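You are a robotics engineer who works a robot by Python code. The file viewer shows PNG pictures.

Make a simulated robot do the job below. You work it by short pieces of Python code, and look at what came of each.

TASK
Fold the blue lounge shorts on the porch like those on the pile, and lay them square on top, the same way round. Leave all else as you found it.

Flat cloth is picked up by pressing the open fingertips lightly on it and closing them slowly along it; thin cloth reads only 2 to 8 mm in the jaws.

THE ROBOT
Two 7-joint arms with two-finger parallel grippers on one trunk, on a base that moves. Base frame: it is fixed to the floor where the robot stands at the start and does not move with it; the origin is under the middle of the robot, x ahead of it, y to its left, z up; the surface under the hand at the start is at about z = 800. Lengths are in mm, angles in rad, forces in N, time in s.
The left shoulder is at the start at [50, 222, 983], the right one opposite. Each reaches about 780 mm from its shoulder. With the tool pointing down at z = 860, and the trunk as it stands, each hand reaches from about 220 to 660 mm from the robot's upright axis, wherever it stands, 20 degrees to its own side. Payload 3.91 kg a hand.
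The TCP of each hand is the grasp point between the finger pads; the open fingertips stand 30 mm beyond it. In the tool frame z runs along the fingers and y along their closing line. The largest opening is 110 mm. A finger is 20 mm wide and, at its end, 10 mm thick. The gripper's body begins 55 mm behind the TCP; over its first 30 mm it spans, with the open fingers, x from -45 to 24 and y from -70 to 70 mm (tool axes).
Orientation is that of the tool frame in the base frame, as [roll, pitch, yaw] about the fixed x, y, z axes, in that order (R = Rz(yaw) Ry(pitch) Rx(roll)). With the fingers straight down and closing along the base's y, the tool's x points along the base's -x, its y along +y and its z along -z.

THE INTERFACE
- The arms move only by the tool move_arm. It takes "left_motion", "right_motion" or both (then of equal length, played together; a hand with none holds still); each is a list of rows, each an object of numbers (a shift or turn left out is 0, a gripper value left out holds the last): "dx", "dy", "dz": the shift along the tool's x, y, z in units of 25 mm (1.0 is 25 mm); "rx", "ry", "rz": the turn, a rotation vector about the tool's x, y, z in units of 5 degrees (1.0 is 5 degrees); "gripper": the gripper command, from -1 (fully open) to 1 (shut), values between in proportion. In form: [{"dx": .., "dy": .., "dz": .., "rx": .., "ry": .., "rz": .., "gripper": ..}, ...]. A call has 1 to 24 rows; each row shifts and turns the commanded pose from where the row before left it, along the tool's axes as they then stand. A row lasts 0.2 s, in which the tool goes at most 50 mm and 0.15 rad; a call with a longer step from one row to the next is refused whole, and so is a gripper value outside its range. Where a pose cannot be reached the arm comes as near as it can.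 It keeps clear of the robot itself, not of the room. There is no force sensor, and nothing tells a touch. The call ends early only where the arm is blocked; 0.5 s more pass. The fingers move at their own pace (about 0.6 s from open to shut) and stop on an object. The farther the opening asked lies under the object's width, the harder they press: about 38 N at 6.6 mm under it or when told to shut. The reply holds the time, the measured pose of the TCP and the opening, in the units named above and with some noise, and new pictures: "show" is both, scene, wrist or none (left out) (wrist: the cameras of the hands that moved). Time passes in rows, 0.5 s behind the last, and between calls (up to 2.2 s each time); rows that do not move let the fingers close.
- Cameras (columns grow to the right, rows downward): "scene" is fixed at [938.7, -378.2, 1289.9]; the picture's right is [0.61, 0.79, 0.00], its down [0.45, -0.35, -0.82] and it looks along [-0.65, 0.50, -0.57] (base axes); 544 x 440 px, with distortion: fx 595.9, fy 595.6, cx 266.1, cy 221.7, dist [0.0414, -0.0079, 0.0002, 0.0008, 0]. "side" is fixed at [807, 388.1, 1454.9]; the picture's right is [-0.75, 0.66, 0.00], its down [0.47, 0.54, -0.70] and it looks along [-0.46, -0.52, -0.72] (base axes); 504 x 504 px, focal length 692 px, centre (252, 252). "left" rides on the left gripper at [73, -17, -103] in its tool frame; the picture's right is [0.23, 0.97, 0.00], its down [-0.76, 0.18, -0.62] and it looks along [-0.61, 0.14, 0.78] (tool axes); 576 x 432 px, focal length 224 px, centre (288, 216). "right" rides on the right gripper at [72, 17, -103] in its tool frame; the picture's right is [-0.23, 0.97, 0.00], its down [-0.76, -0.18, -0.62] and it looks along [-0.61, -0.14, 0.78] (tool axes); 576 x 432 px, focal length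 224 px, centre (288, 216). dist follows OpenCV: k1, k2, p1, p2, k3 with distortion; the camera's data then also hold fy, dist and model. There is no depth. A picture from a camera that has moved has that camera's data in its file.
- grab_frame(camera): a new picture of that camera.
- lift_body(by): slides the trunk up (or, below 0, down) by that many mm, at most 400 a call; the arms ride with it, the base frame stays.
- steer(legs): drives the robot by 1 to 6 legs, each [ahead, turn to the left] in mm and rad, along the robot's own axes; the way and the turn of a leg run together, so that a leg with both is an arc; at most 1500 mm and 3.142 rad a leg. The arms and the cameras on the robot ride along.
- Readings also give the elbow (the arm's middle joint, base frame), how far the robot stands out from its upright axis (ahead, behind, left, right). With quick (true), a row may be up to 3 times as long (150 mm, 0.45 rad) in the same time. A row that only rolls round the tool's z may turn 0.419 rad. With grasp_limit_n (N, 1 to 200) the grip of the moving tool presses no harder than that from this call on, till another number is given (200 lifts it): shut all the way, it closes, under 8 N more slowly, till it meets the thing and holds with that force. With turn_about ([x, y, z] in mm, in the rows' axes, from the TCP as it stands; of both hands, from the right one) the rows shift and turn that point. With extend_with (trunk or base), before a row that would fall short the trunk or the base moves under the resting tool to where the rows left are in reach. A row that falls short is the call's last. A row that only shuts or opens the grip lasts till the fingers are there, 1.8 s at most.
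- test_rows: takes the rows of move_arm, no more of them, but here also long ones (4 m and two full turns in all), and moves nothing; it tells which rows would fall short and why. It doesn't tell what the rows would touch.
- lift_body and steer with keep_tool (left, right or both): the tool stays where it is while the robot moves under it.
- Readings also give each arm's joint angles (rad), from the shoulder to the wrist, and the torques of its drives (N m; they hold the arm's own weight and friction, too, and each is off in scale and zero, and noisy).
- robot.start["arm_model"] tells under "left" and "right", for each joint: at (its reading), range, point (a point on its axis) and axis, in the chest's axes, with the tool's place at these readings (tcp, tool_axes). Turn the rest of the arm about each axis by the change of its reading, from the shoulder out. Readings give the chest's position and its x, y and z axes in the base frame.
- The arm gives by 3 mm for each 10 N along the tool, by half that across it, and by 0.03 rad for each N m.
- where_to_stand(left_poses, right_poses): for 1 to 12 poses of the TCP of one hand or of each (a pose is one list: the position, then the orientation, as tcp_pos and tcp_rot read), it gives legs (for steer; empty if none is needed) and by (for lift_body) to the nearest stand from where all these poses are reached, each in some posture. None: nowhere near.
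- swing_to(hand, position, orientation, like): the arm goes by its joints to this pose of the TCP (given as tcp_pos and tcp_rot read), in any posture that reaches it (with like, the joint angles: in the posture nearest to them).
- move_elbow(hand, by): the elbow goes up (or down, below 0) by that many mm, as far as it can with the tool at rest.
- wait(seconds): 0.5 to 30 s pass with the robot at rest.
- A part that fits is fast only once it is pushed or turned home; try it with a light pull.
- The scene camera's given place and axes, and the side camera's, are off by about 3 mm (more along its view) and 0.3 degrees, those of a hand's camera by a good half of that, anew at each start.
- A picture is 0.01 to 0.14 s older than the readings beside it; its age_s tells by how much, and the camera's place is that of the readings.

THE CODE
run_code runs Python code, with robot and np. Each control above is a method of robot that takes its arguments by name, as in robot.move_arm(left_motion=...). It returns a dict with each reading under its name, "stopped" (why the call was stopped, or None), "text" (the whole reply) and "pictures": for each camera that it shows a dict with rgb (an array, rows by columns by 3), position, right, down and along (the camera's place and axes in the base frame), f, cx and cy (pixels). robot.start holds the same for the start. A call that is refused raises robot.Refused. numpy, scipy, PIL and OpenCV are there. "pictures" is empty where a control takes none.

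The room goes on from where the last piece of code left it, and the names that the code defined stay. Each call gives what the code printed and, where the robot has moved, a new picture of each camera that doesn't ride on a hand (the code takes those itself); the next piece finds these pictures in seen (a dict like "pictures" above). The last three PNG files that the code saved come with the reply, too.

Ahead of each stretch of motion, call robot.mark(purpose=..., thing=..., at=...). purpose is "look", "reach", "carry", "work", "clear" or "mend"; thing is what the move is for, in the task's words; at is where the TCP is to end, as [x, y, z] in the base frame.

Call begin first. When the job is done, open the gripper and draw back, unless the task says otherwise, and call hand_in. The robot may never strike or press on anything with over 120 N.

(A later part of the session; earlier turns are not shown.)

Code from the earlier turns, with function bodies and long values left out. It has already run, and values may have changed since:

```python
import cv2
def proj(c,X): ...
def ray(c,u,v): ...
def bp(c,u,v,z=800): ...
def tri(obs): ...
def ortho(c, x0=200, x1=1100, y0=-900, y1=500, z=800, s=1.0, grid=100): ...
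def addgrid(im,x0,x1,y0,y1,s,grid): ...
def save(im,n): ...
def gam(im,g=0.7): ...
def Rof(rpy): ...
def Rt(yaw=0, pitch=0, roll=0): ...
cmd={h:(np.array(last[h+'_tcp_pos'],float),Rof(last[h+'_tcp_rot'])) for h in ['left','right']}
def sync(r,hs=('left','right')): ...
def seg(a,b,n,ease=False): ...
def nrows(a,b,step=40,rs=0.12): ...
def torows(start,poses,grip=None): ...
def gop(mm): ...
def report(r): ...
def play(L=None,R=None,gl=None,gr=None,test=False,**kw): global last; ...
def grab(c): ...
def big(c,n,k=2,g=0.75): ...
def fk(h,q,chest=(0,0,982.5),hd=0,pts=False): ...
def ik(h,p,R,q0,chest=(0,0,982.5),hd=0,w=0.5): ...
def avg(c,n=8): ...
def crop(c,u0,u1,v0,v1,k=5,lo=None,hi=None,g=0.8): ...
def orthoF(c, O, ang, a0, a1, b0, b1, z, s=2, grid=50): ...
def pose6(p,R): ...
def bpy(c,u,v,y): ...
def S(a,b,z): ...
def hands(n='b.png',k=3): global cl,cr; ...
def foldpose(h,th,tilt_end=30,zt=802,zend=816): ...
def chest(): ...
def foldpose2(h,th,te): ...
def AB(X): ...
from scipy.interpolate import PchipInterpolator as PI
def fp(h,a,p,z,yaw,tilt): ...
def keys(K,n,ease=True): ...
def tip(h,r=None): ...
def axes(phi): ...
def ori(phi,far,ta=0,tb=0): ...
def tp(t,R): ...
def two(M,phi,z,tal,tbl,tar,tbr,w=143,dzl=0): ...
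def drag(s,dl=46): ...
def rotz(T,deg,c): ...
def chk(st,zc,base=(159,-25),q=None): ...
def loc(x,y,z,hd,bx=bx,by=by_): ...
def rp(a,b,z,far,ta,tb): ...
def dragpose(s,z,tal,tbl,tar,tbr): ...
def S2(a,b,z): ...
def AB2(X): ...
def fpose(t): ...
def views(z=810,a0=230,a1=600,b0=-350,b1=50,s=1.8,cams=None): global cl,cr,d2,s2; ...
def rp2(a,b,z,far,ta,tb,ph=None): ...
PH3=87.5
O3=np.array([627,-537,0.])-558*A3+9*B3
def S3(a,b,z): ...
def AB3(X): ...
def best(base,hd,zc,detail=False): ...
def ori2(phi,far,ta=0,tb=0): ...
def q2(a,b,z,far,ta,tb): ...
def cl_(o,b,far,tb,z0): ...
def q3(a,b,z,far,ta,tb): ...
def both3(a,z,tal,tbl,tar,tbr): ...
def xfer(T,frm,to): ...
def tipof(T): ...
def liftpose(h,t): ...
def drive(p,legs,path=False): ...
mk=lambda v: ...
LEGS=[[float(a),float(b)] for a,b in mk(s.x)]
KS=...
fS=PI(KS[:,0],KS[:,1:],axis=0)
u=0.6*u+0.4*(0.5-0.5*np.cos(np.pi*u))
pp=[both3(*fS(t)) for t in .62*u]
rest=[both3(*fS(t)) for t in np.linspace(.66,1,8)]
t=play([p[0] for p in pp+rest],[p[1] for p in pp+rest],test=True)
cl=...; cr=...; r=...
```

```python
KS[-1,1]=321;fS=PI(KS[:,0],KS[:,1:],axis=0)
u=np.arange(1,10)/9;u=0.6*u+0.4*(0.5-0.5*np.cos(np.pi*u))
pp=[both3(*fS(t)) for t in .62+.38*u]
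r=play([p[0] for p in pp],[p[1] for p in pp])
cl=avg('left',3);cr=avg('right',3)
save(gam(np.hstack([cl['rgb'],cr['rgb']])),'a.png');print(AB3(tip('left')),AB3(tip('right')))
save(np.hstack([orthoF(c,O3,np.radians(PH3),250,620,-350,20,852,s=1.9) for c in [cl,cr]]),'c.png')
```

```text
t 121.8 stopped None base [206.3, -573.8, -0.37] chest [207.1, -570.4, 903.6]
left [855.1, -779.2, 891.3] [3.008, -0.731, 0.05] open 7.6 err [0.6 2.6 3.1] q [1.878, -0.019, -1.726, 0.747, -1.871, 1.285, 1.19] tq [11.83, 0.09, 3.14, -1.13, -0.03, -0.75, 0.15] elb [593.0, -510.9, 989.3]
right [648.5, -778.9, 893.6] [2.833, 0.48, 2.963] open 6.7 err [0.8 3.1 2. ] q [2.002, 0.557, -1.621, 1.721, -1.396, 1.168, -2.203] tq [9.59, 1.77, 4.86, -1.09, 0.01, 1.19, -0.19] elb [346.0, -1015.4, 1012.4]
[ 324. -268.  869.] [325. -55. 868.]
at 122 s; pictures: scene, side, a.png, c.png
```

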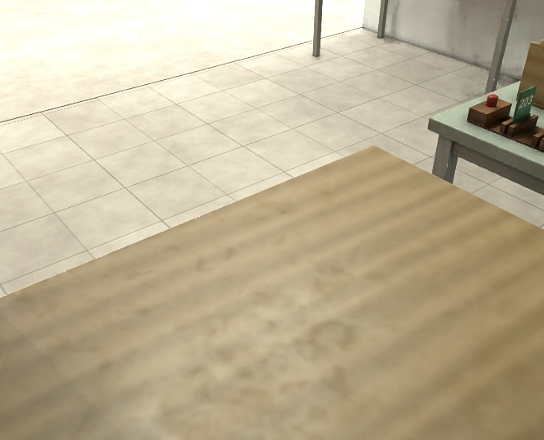

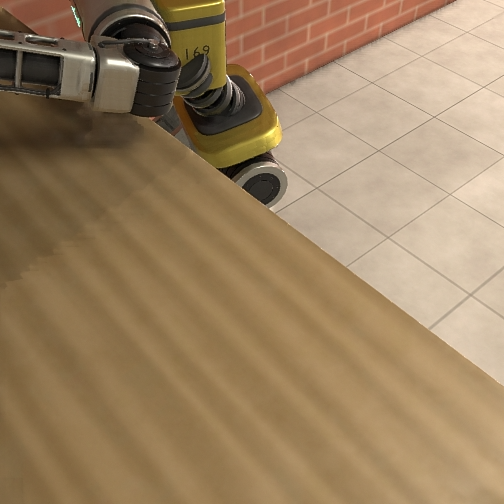

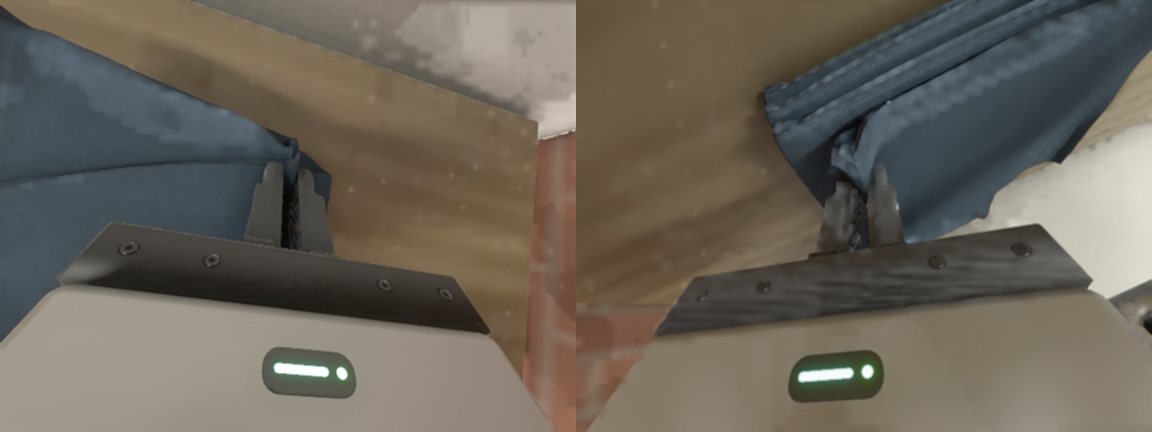

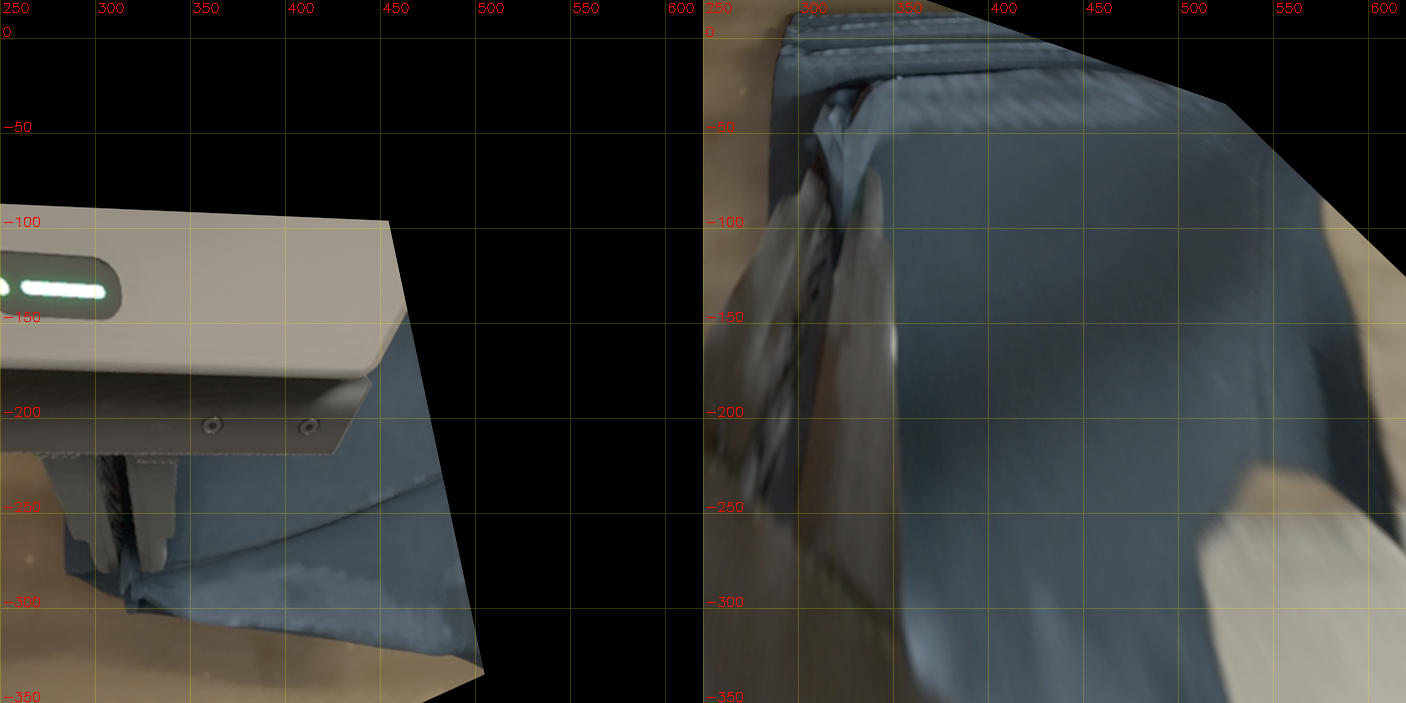

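```python
BL,BR=-265,-52.5
KO=[(317,869,-7,42,13,28),(311,871,-8,42,11,28),(305,873,-10,42,9,28),(299,874,-12,43,7,28),(294,875,-13,43,5,28)]
pp=[both3(*k) for k in KO];g=[None]+[gop(o) for o in [20,32,44,56]]
t=play([p[0] for p in pp],[p[1] for p in pp],test=True)
if 'short' not in t['text']:
    robot.mark(purpose='clear',thing='folded blue shorts on the pile',at=list(both3(330,960,-6,42,5,28)[0][0]))
    r=play([p[0] for p in pp],[p[1] for p in pp],g,g)
    hands();print(AB3(tip('left')),AB3(tip('right')))
```

```text
every row is in reach
t 124.2 stopped None base [206.3, -573.9, -0.372] chest [207.9, -572.0, 902.9]
left [852.3, -805.2, 897.1] [2.834, -0.727, 0.167] open 55.7 err [1.3 0.9 0.7] q [1.869, -0.042, -1.696, 0.728, -1.88, 1.208, 1.271] tq [13.8, 1.04, 4.16, -1.59, -0.22, -0.46, 0.0] elb [589.6, -515.5, 987.2]
right [645.2, -804.7, 902.5] [3.043, 0.486, 3.054] open 56.1 err [ 0.4 -0.4  1.1] q [2.068, 0.534, -1.66, 1.7, -1.44, 1.295, -2.253] tq [11.24, 0.08, 7.31, -1.77, -0.01, -0.24, -0.05] elb [344.1, -1008.3, 1029.7]
[ 295. -266.  876.] [294. -53. 876.]
at 124 s; pictures: scene, side, b.png
```

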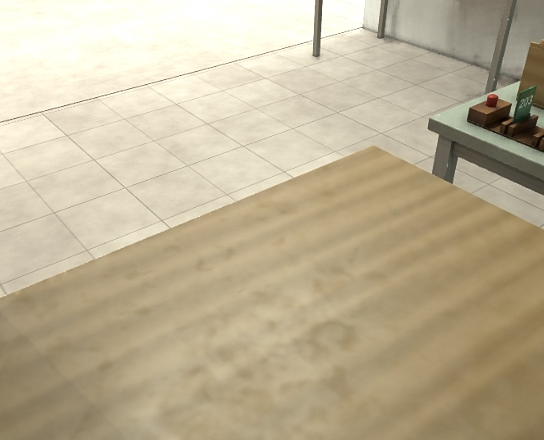

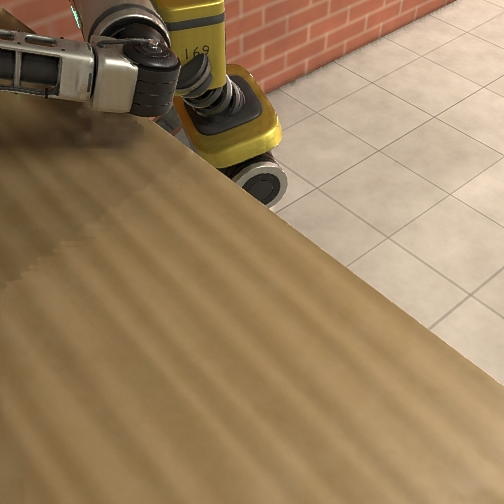

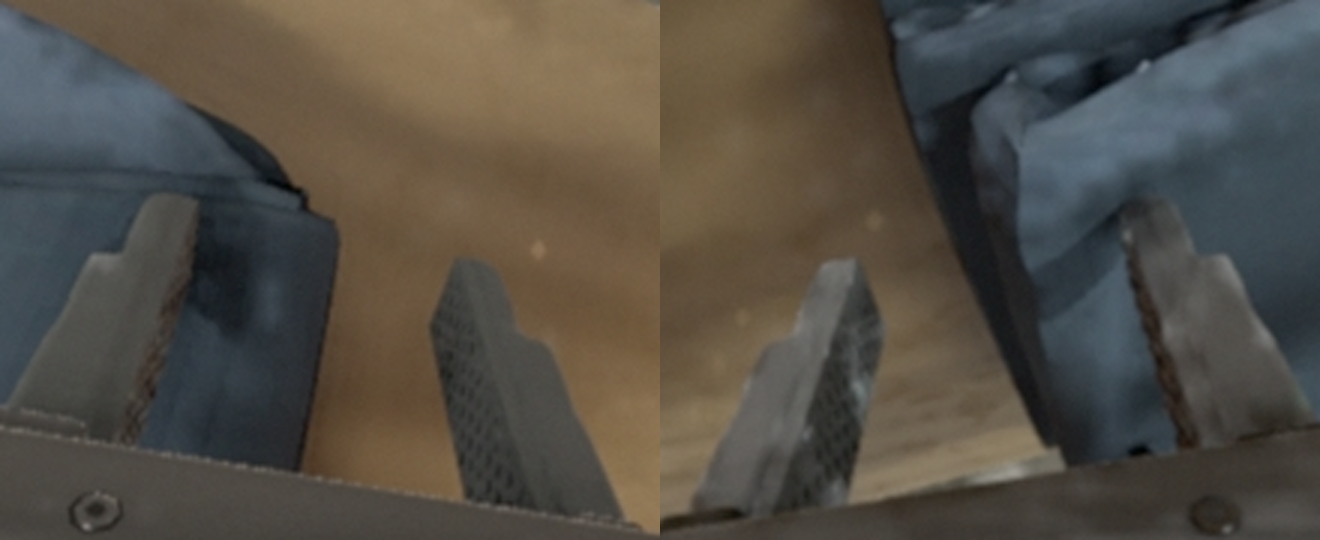

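```python
KL=[[0,294,-265,875,-13,43],[.2,275,-263,879,-17,44],[.42,252,-261,882,-22,45],[.56,252,-250,915,-22,45],[1,390,-200,1030,-4,32]]
KR=[[0,294,-52.5,875,5,28],[.2,275,-50,871,4,28],[.42,250,-48,870,3,28],[.56,250,-42,905,3,28],[1,390,40,1000,8,26]]
n=19
pl=[q3(k[0],k[1],k[2],1,k[3],k[4]) for k in keys(KL,n,False)];pr=[q3(k[0],k[1],k[2],0,k[3],k[4]) for k in keys(KR,n,False)]
g=[None]*11+[gop(o) for o in np.linspace(64,110,8)]
t=play(pl,pr,test=True)
if 'short' not in t['text']:
    r=play(pl,pr,g,g)
    cl=avg('left',6);cr=avg('right',6)
    big(cl,'a.png');big(cr,'b.png')
    save(np.hstack([orthoF(c,O3,np.radians(PH3),250,620,-350,20,858,s=1.9) for c in [cl,cr]]),'c.png')
```

```text
every row is in reach
t 128.5 stopped None base [206.3, -573.9, -0.372] chest [208.0, -572.1, 903.4]
left [795.8, -708.6, 1056.3] [3.052, -0.552, 0.002] open 109.7 err [1.1 2.1 0.9] q [2.173, 0.038, -1.545, 0.644, -1.653, 1.691, 0.918] tq [12.32, 1.16, 2.75, -1.53, -0.27, -0.32, 0.0] elb [561.1, -481.5, 1076.1]
right [559.6, -705.6, 1028.3] [2.987, 0.455, 3.033] open 110.0 err [2.2 0.3 1.6] q [2.354, 0.382, -1.482, 1.658, -1.127, 1.504, -2.058] tq [8.38, 0.88, 6.23, -3.01, -0.05, -0.26, -0.04] elb [325.9, -956.8, 1106.5]
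at 128 s; pictures: scene, side, a.png, b.png, c.png
```

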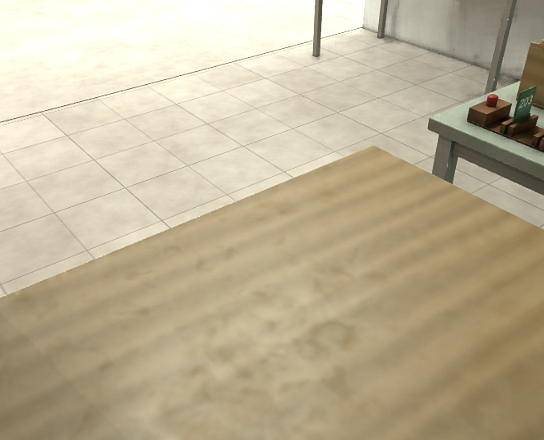

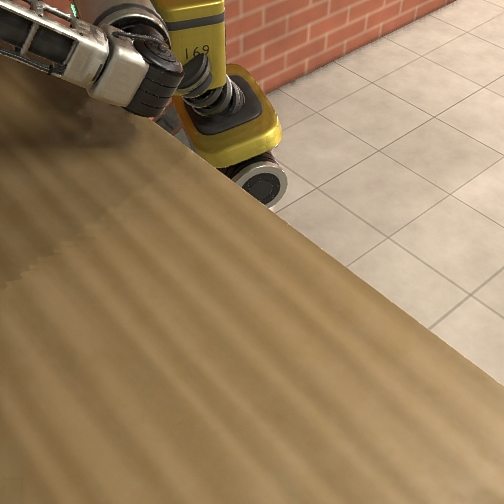

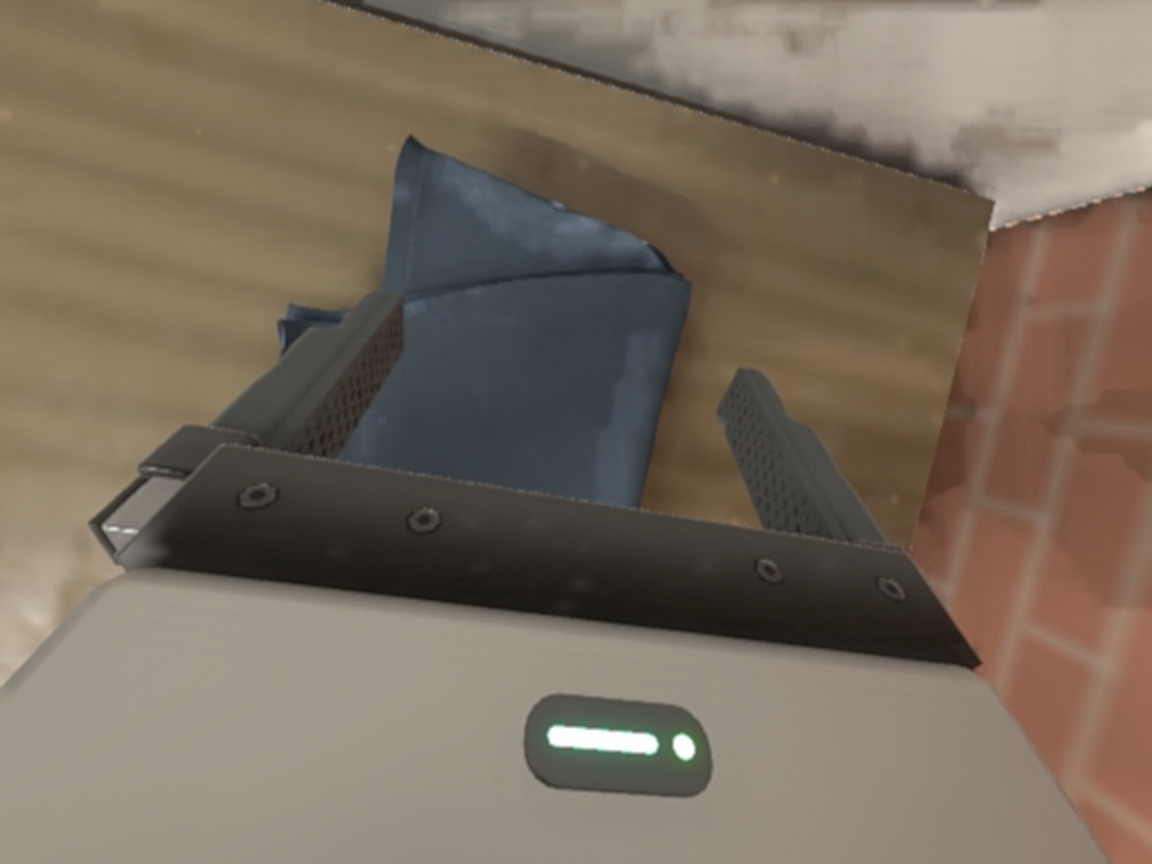

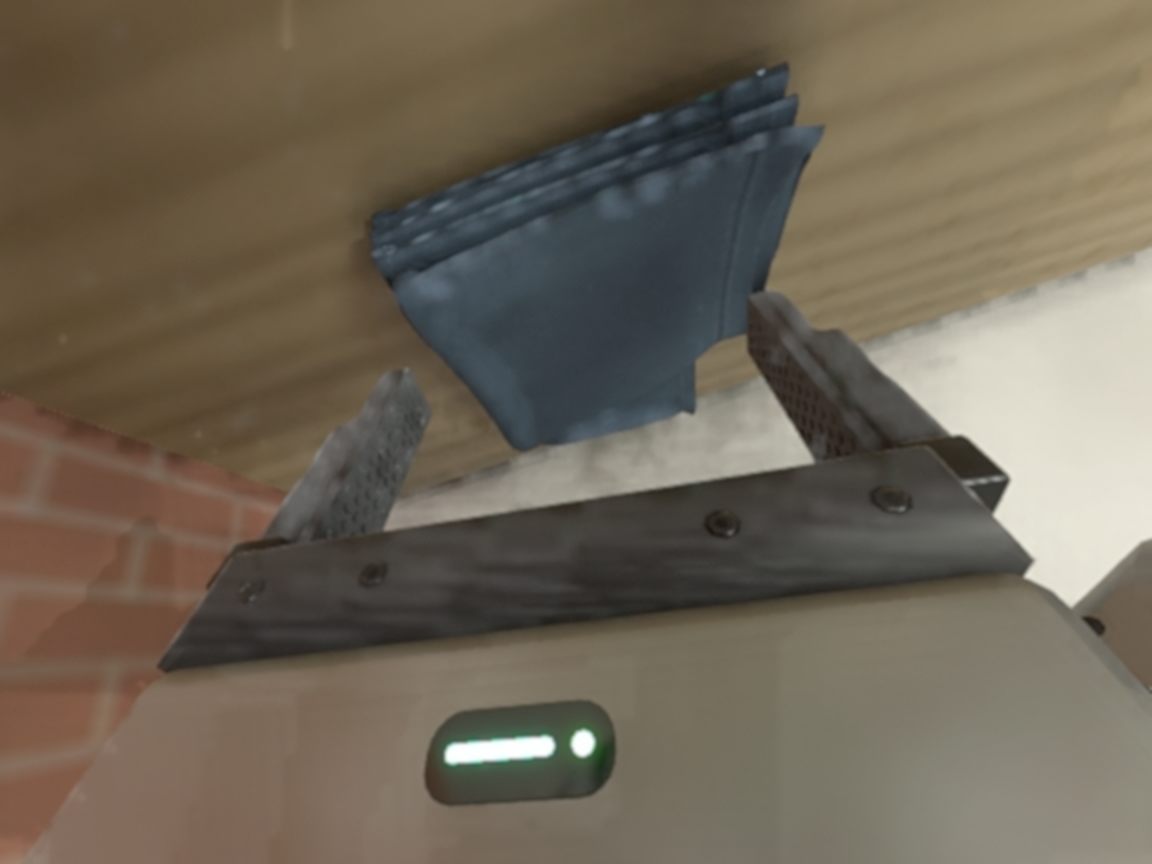

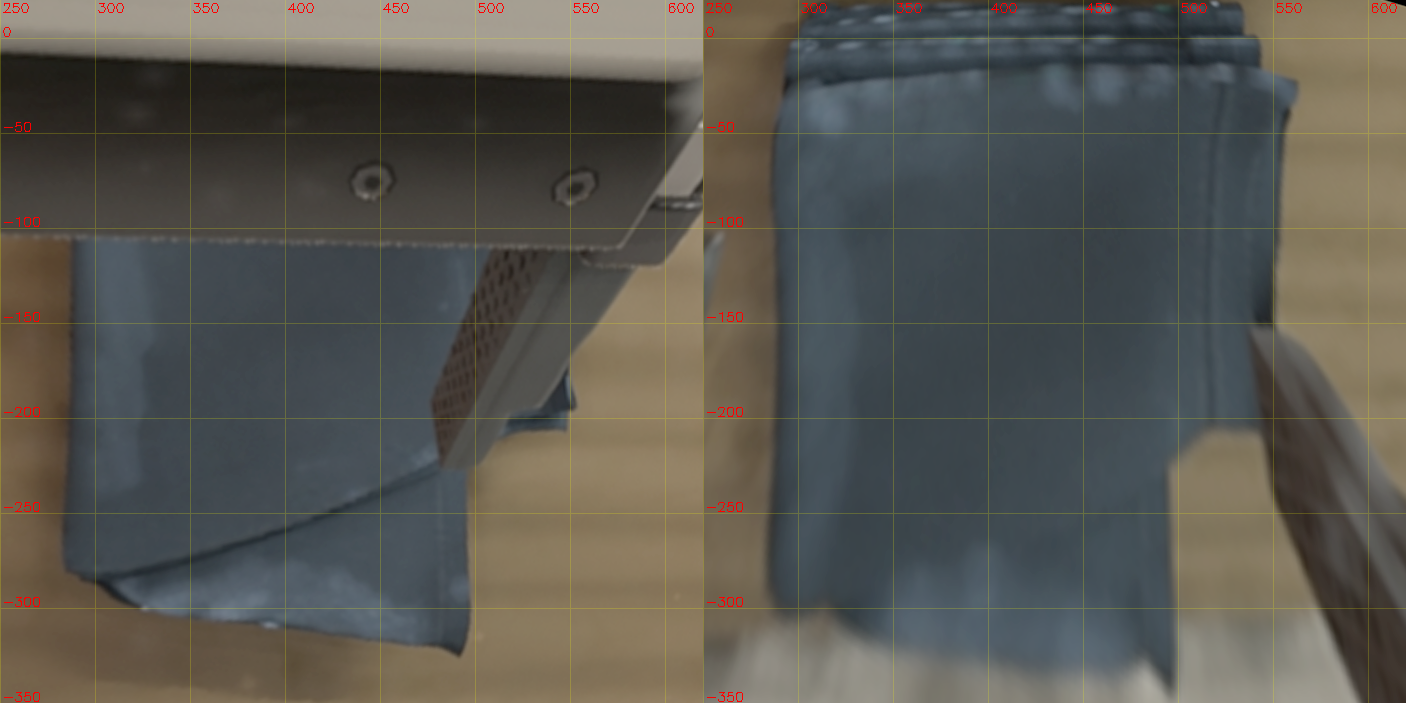

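```python
cl128,cr128=cl,cr
print('hem corner',[ (AB3(x),e) for x,e in [tri([(cl,205.5,67.5),(cr,347,206.5)])]])
print('fold far corner',[ (AB3(x),e) for x,e in [tri([(cl,345,142),(cr,260,224.5)])]])
T=tp([700,-470,1040],ori2(PH3,1,-16,30))
pl=seg(cmd['left'],T,10,True)
t=play(pl,test=True)
if 'short' not in t['text']:
    robot.mark(purpose='clear',thing='pile of folded shorts',at=list(T[0]))
    r=play(pl)
    cl=avg('left',6);big(cl,'a.png')
    im=orthoF(cl,O3,np.radians(PH3),250,620,-350,20,858,s=2.2)
    pile=np.array([(286,-11),(556,-11),(554,-202),(515,-206),(481,-225),(479,-312),(325,-298),(305,-286),(286,-285)])
    cv2.polylines(im,[np.c_[(pile[:,0]-250)*2.2,(20-pile[:,1])*2.2].astype(np.int32)],True,(255,80,80),1)
    save(im,'c.png')
```

```text
hem corner [(array([ 491., -321.,  868.]), [array([-1.7, -0.4]), array([-0.8,  0.2])])]
fold far corner [(array([ 292., -277.,  868.]), [array([-1.4, -0.2]), array([-0.7,  0.5])])]
every row is in reach
t 131.0 stopped None base [206.3, -573.9, -0.372] chest [207.9, -572.1, 902.6]
left [687.1, -461.9, 1065.2] [2.826, -0.5, 0.115] open 109.7 err [1.8 0.3 0.2] q [2.309, 0.991, -1.349, 1.714, -1.382, 1.864, 1.197] tq [6.57, -4.15, 4.32, -2.21, -0.13, -0.3, 0.01] elb [545.3, -208.6, 1027.7]
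right [560.1, -705.7, 1028.3] [2.986, 0.452, 3.036] open 110.0 err [2.7 0.2 1.6] q [2.354, 0.38, -1.482, 1.653, -1.126, 1.506, -2.061] tq [9.15, 1.21, 5.91, -2.95, -0.13, -0.32, 0.02] elb [327.2, -955.1, 1105.4]
at 131 s; pictures: scene, side, a.png, c.png
```

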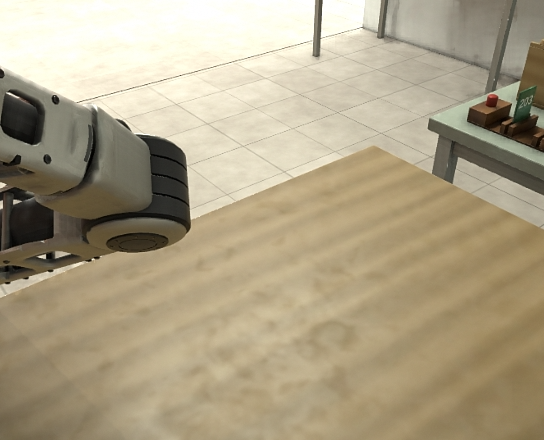

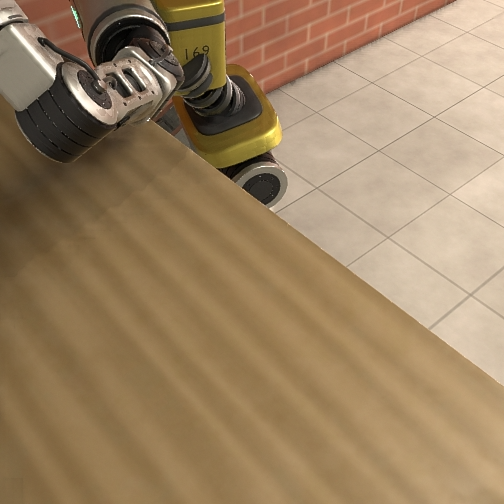

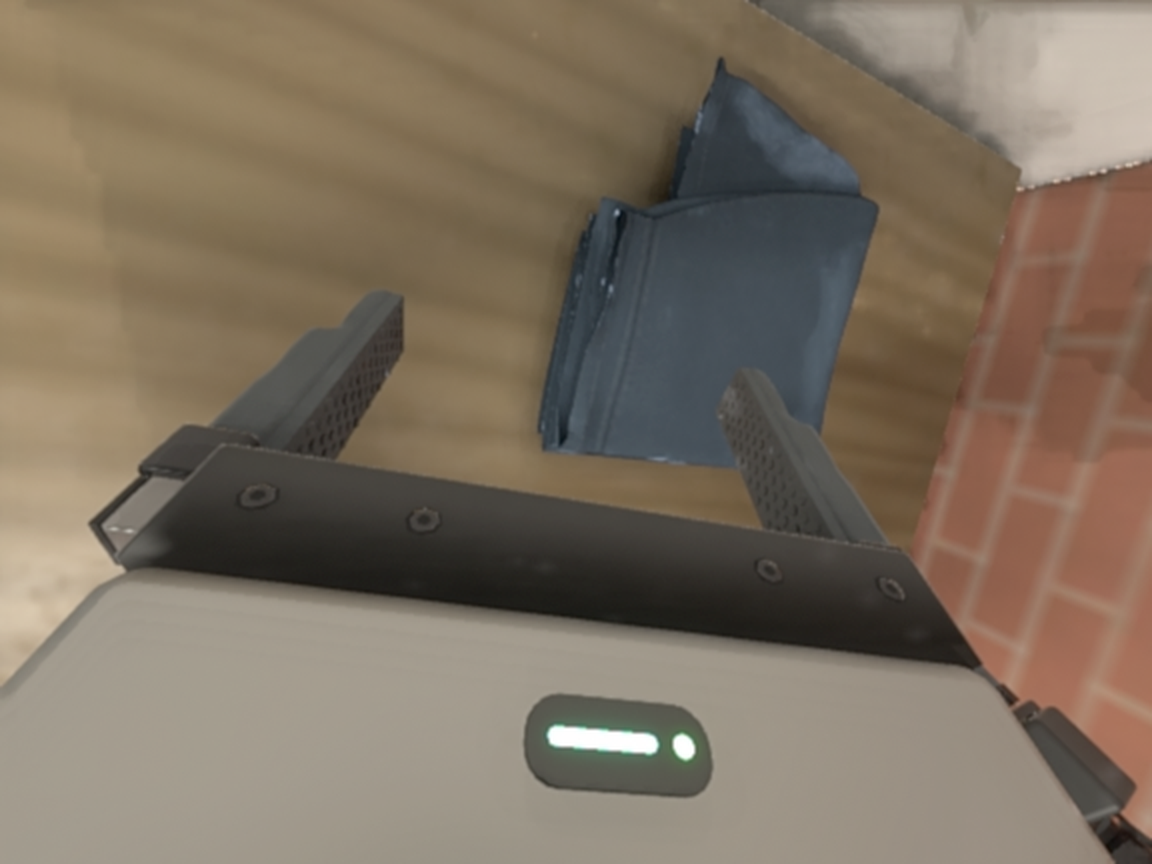

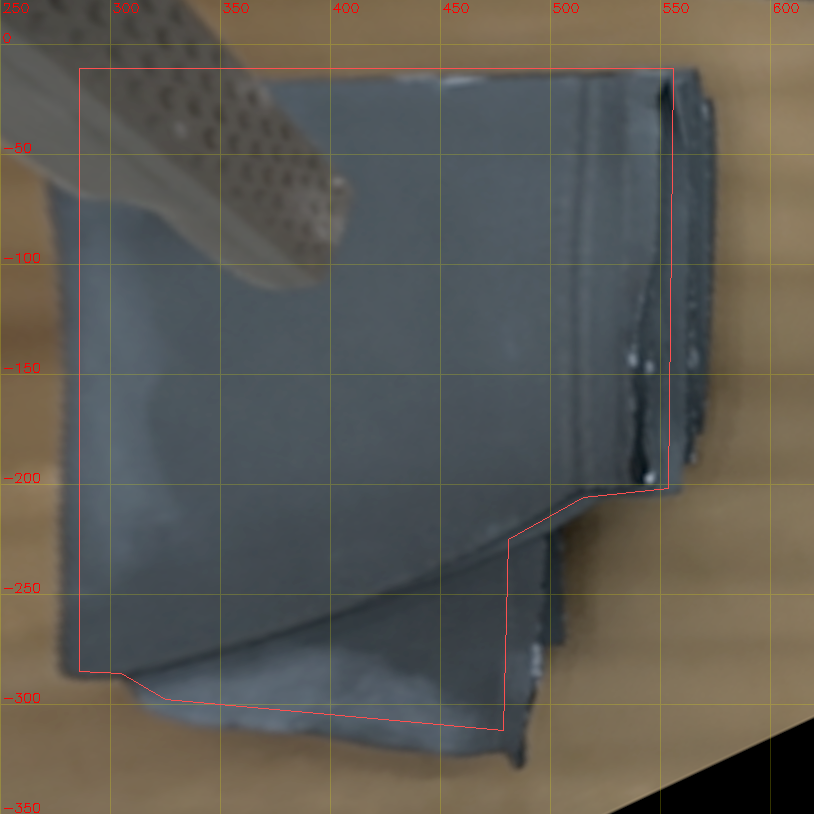

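Request:
hand_in()

```text
Handed in.
```

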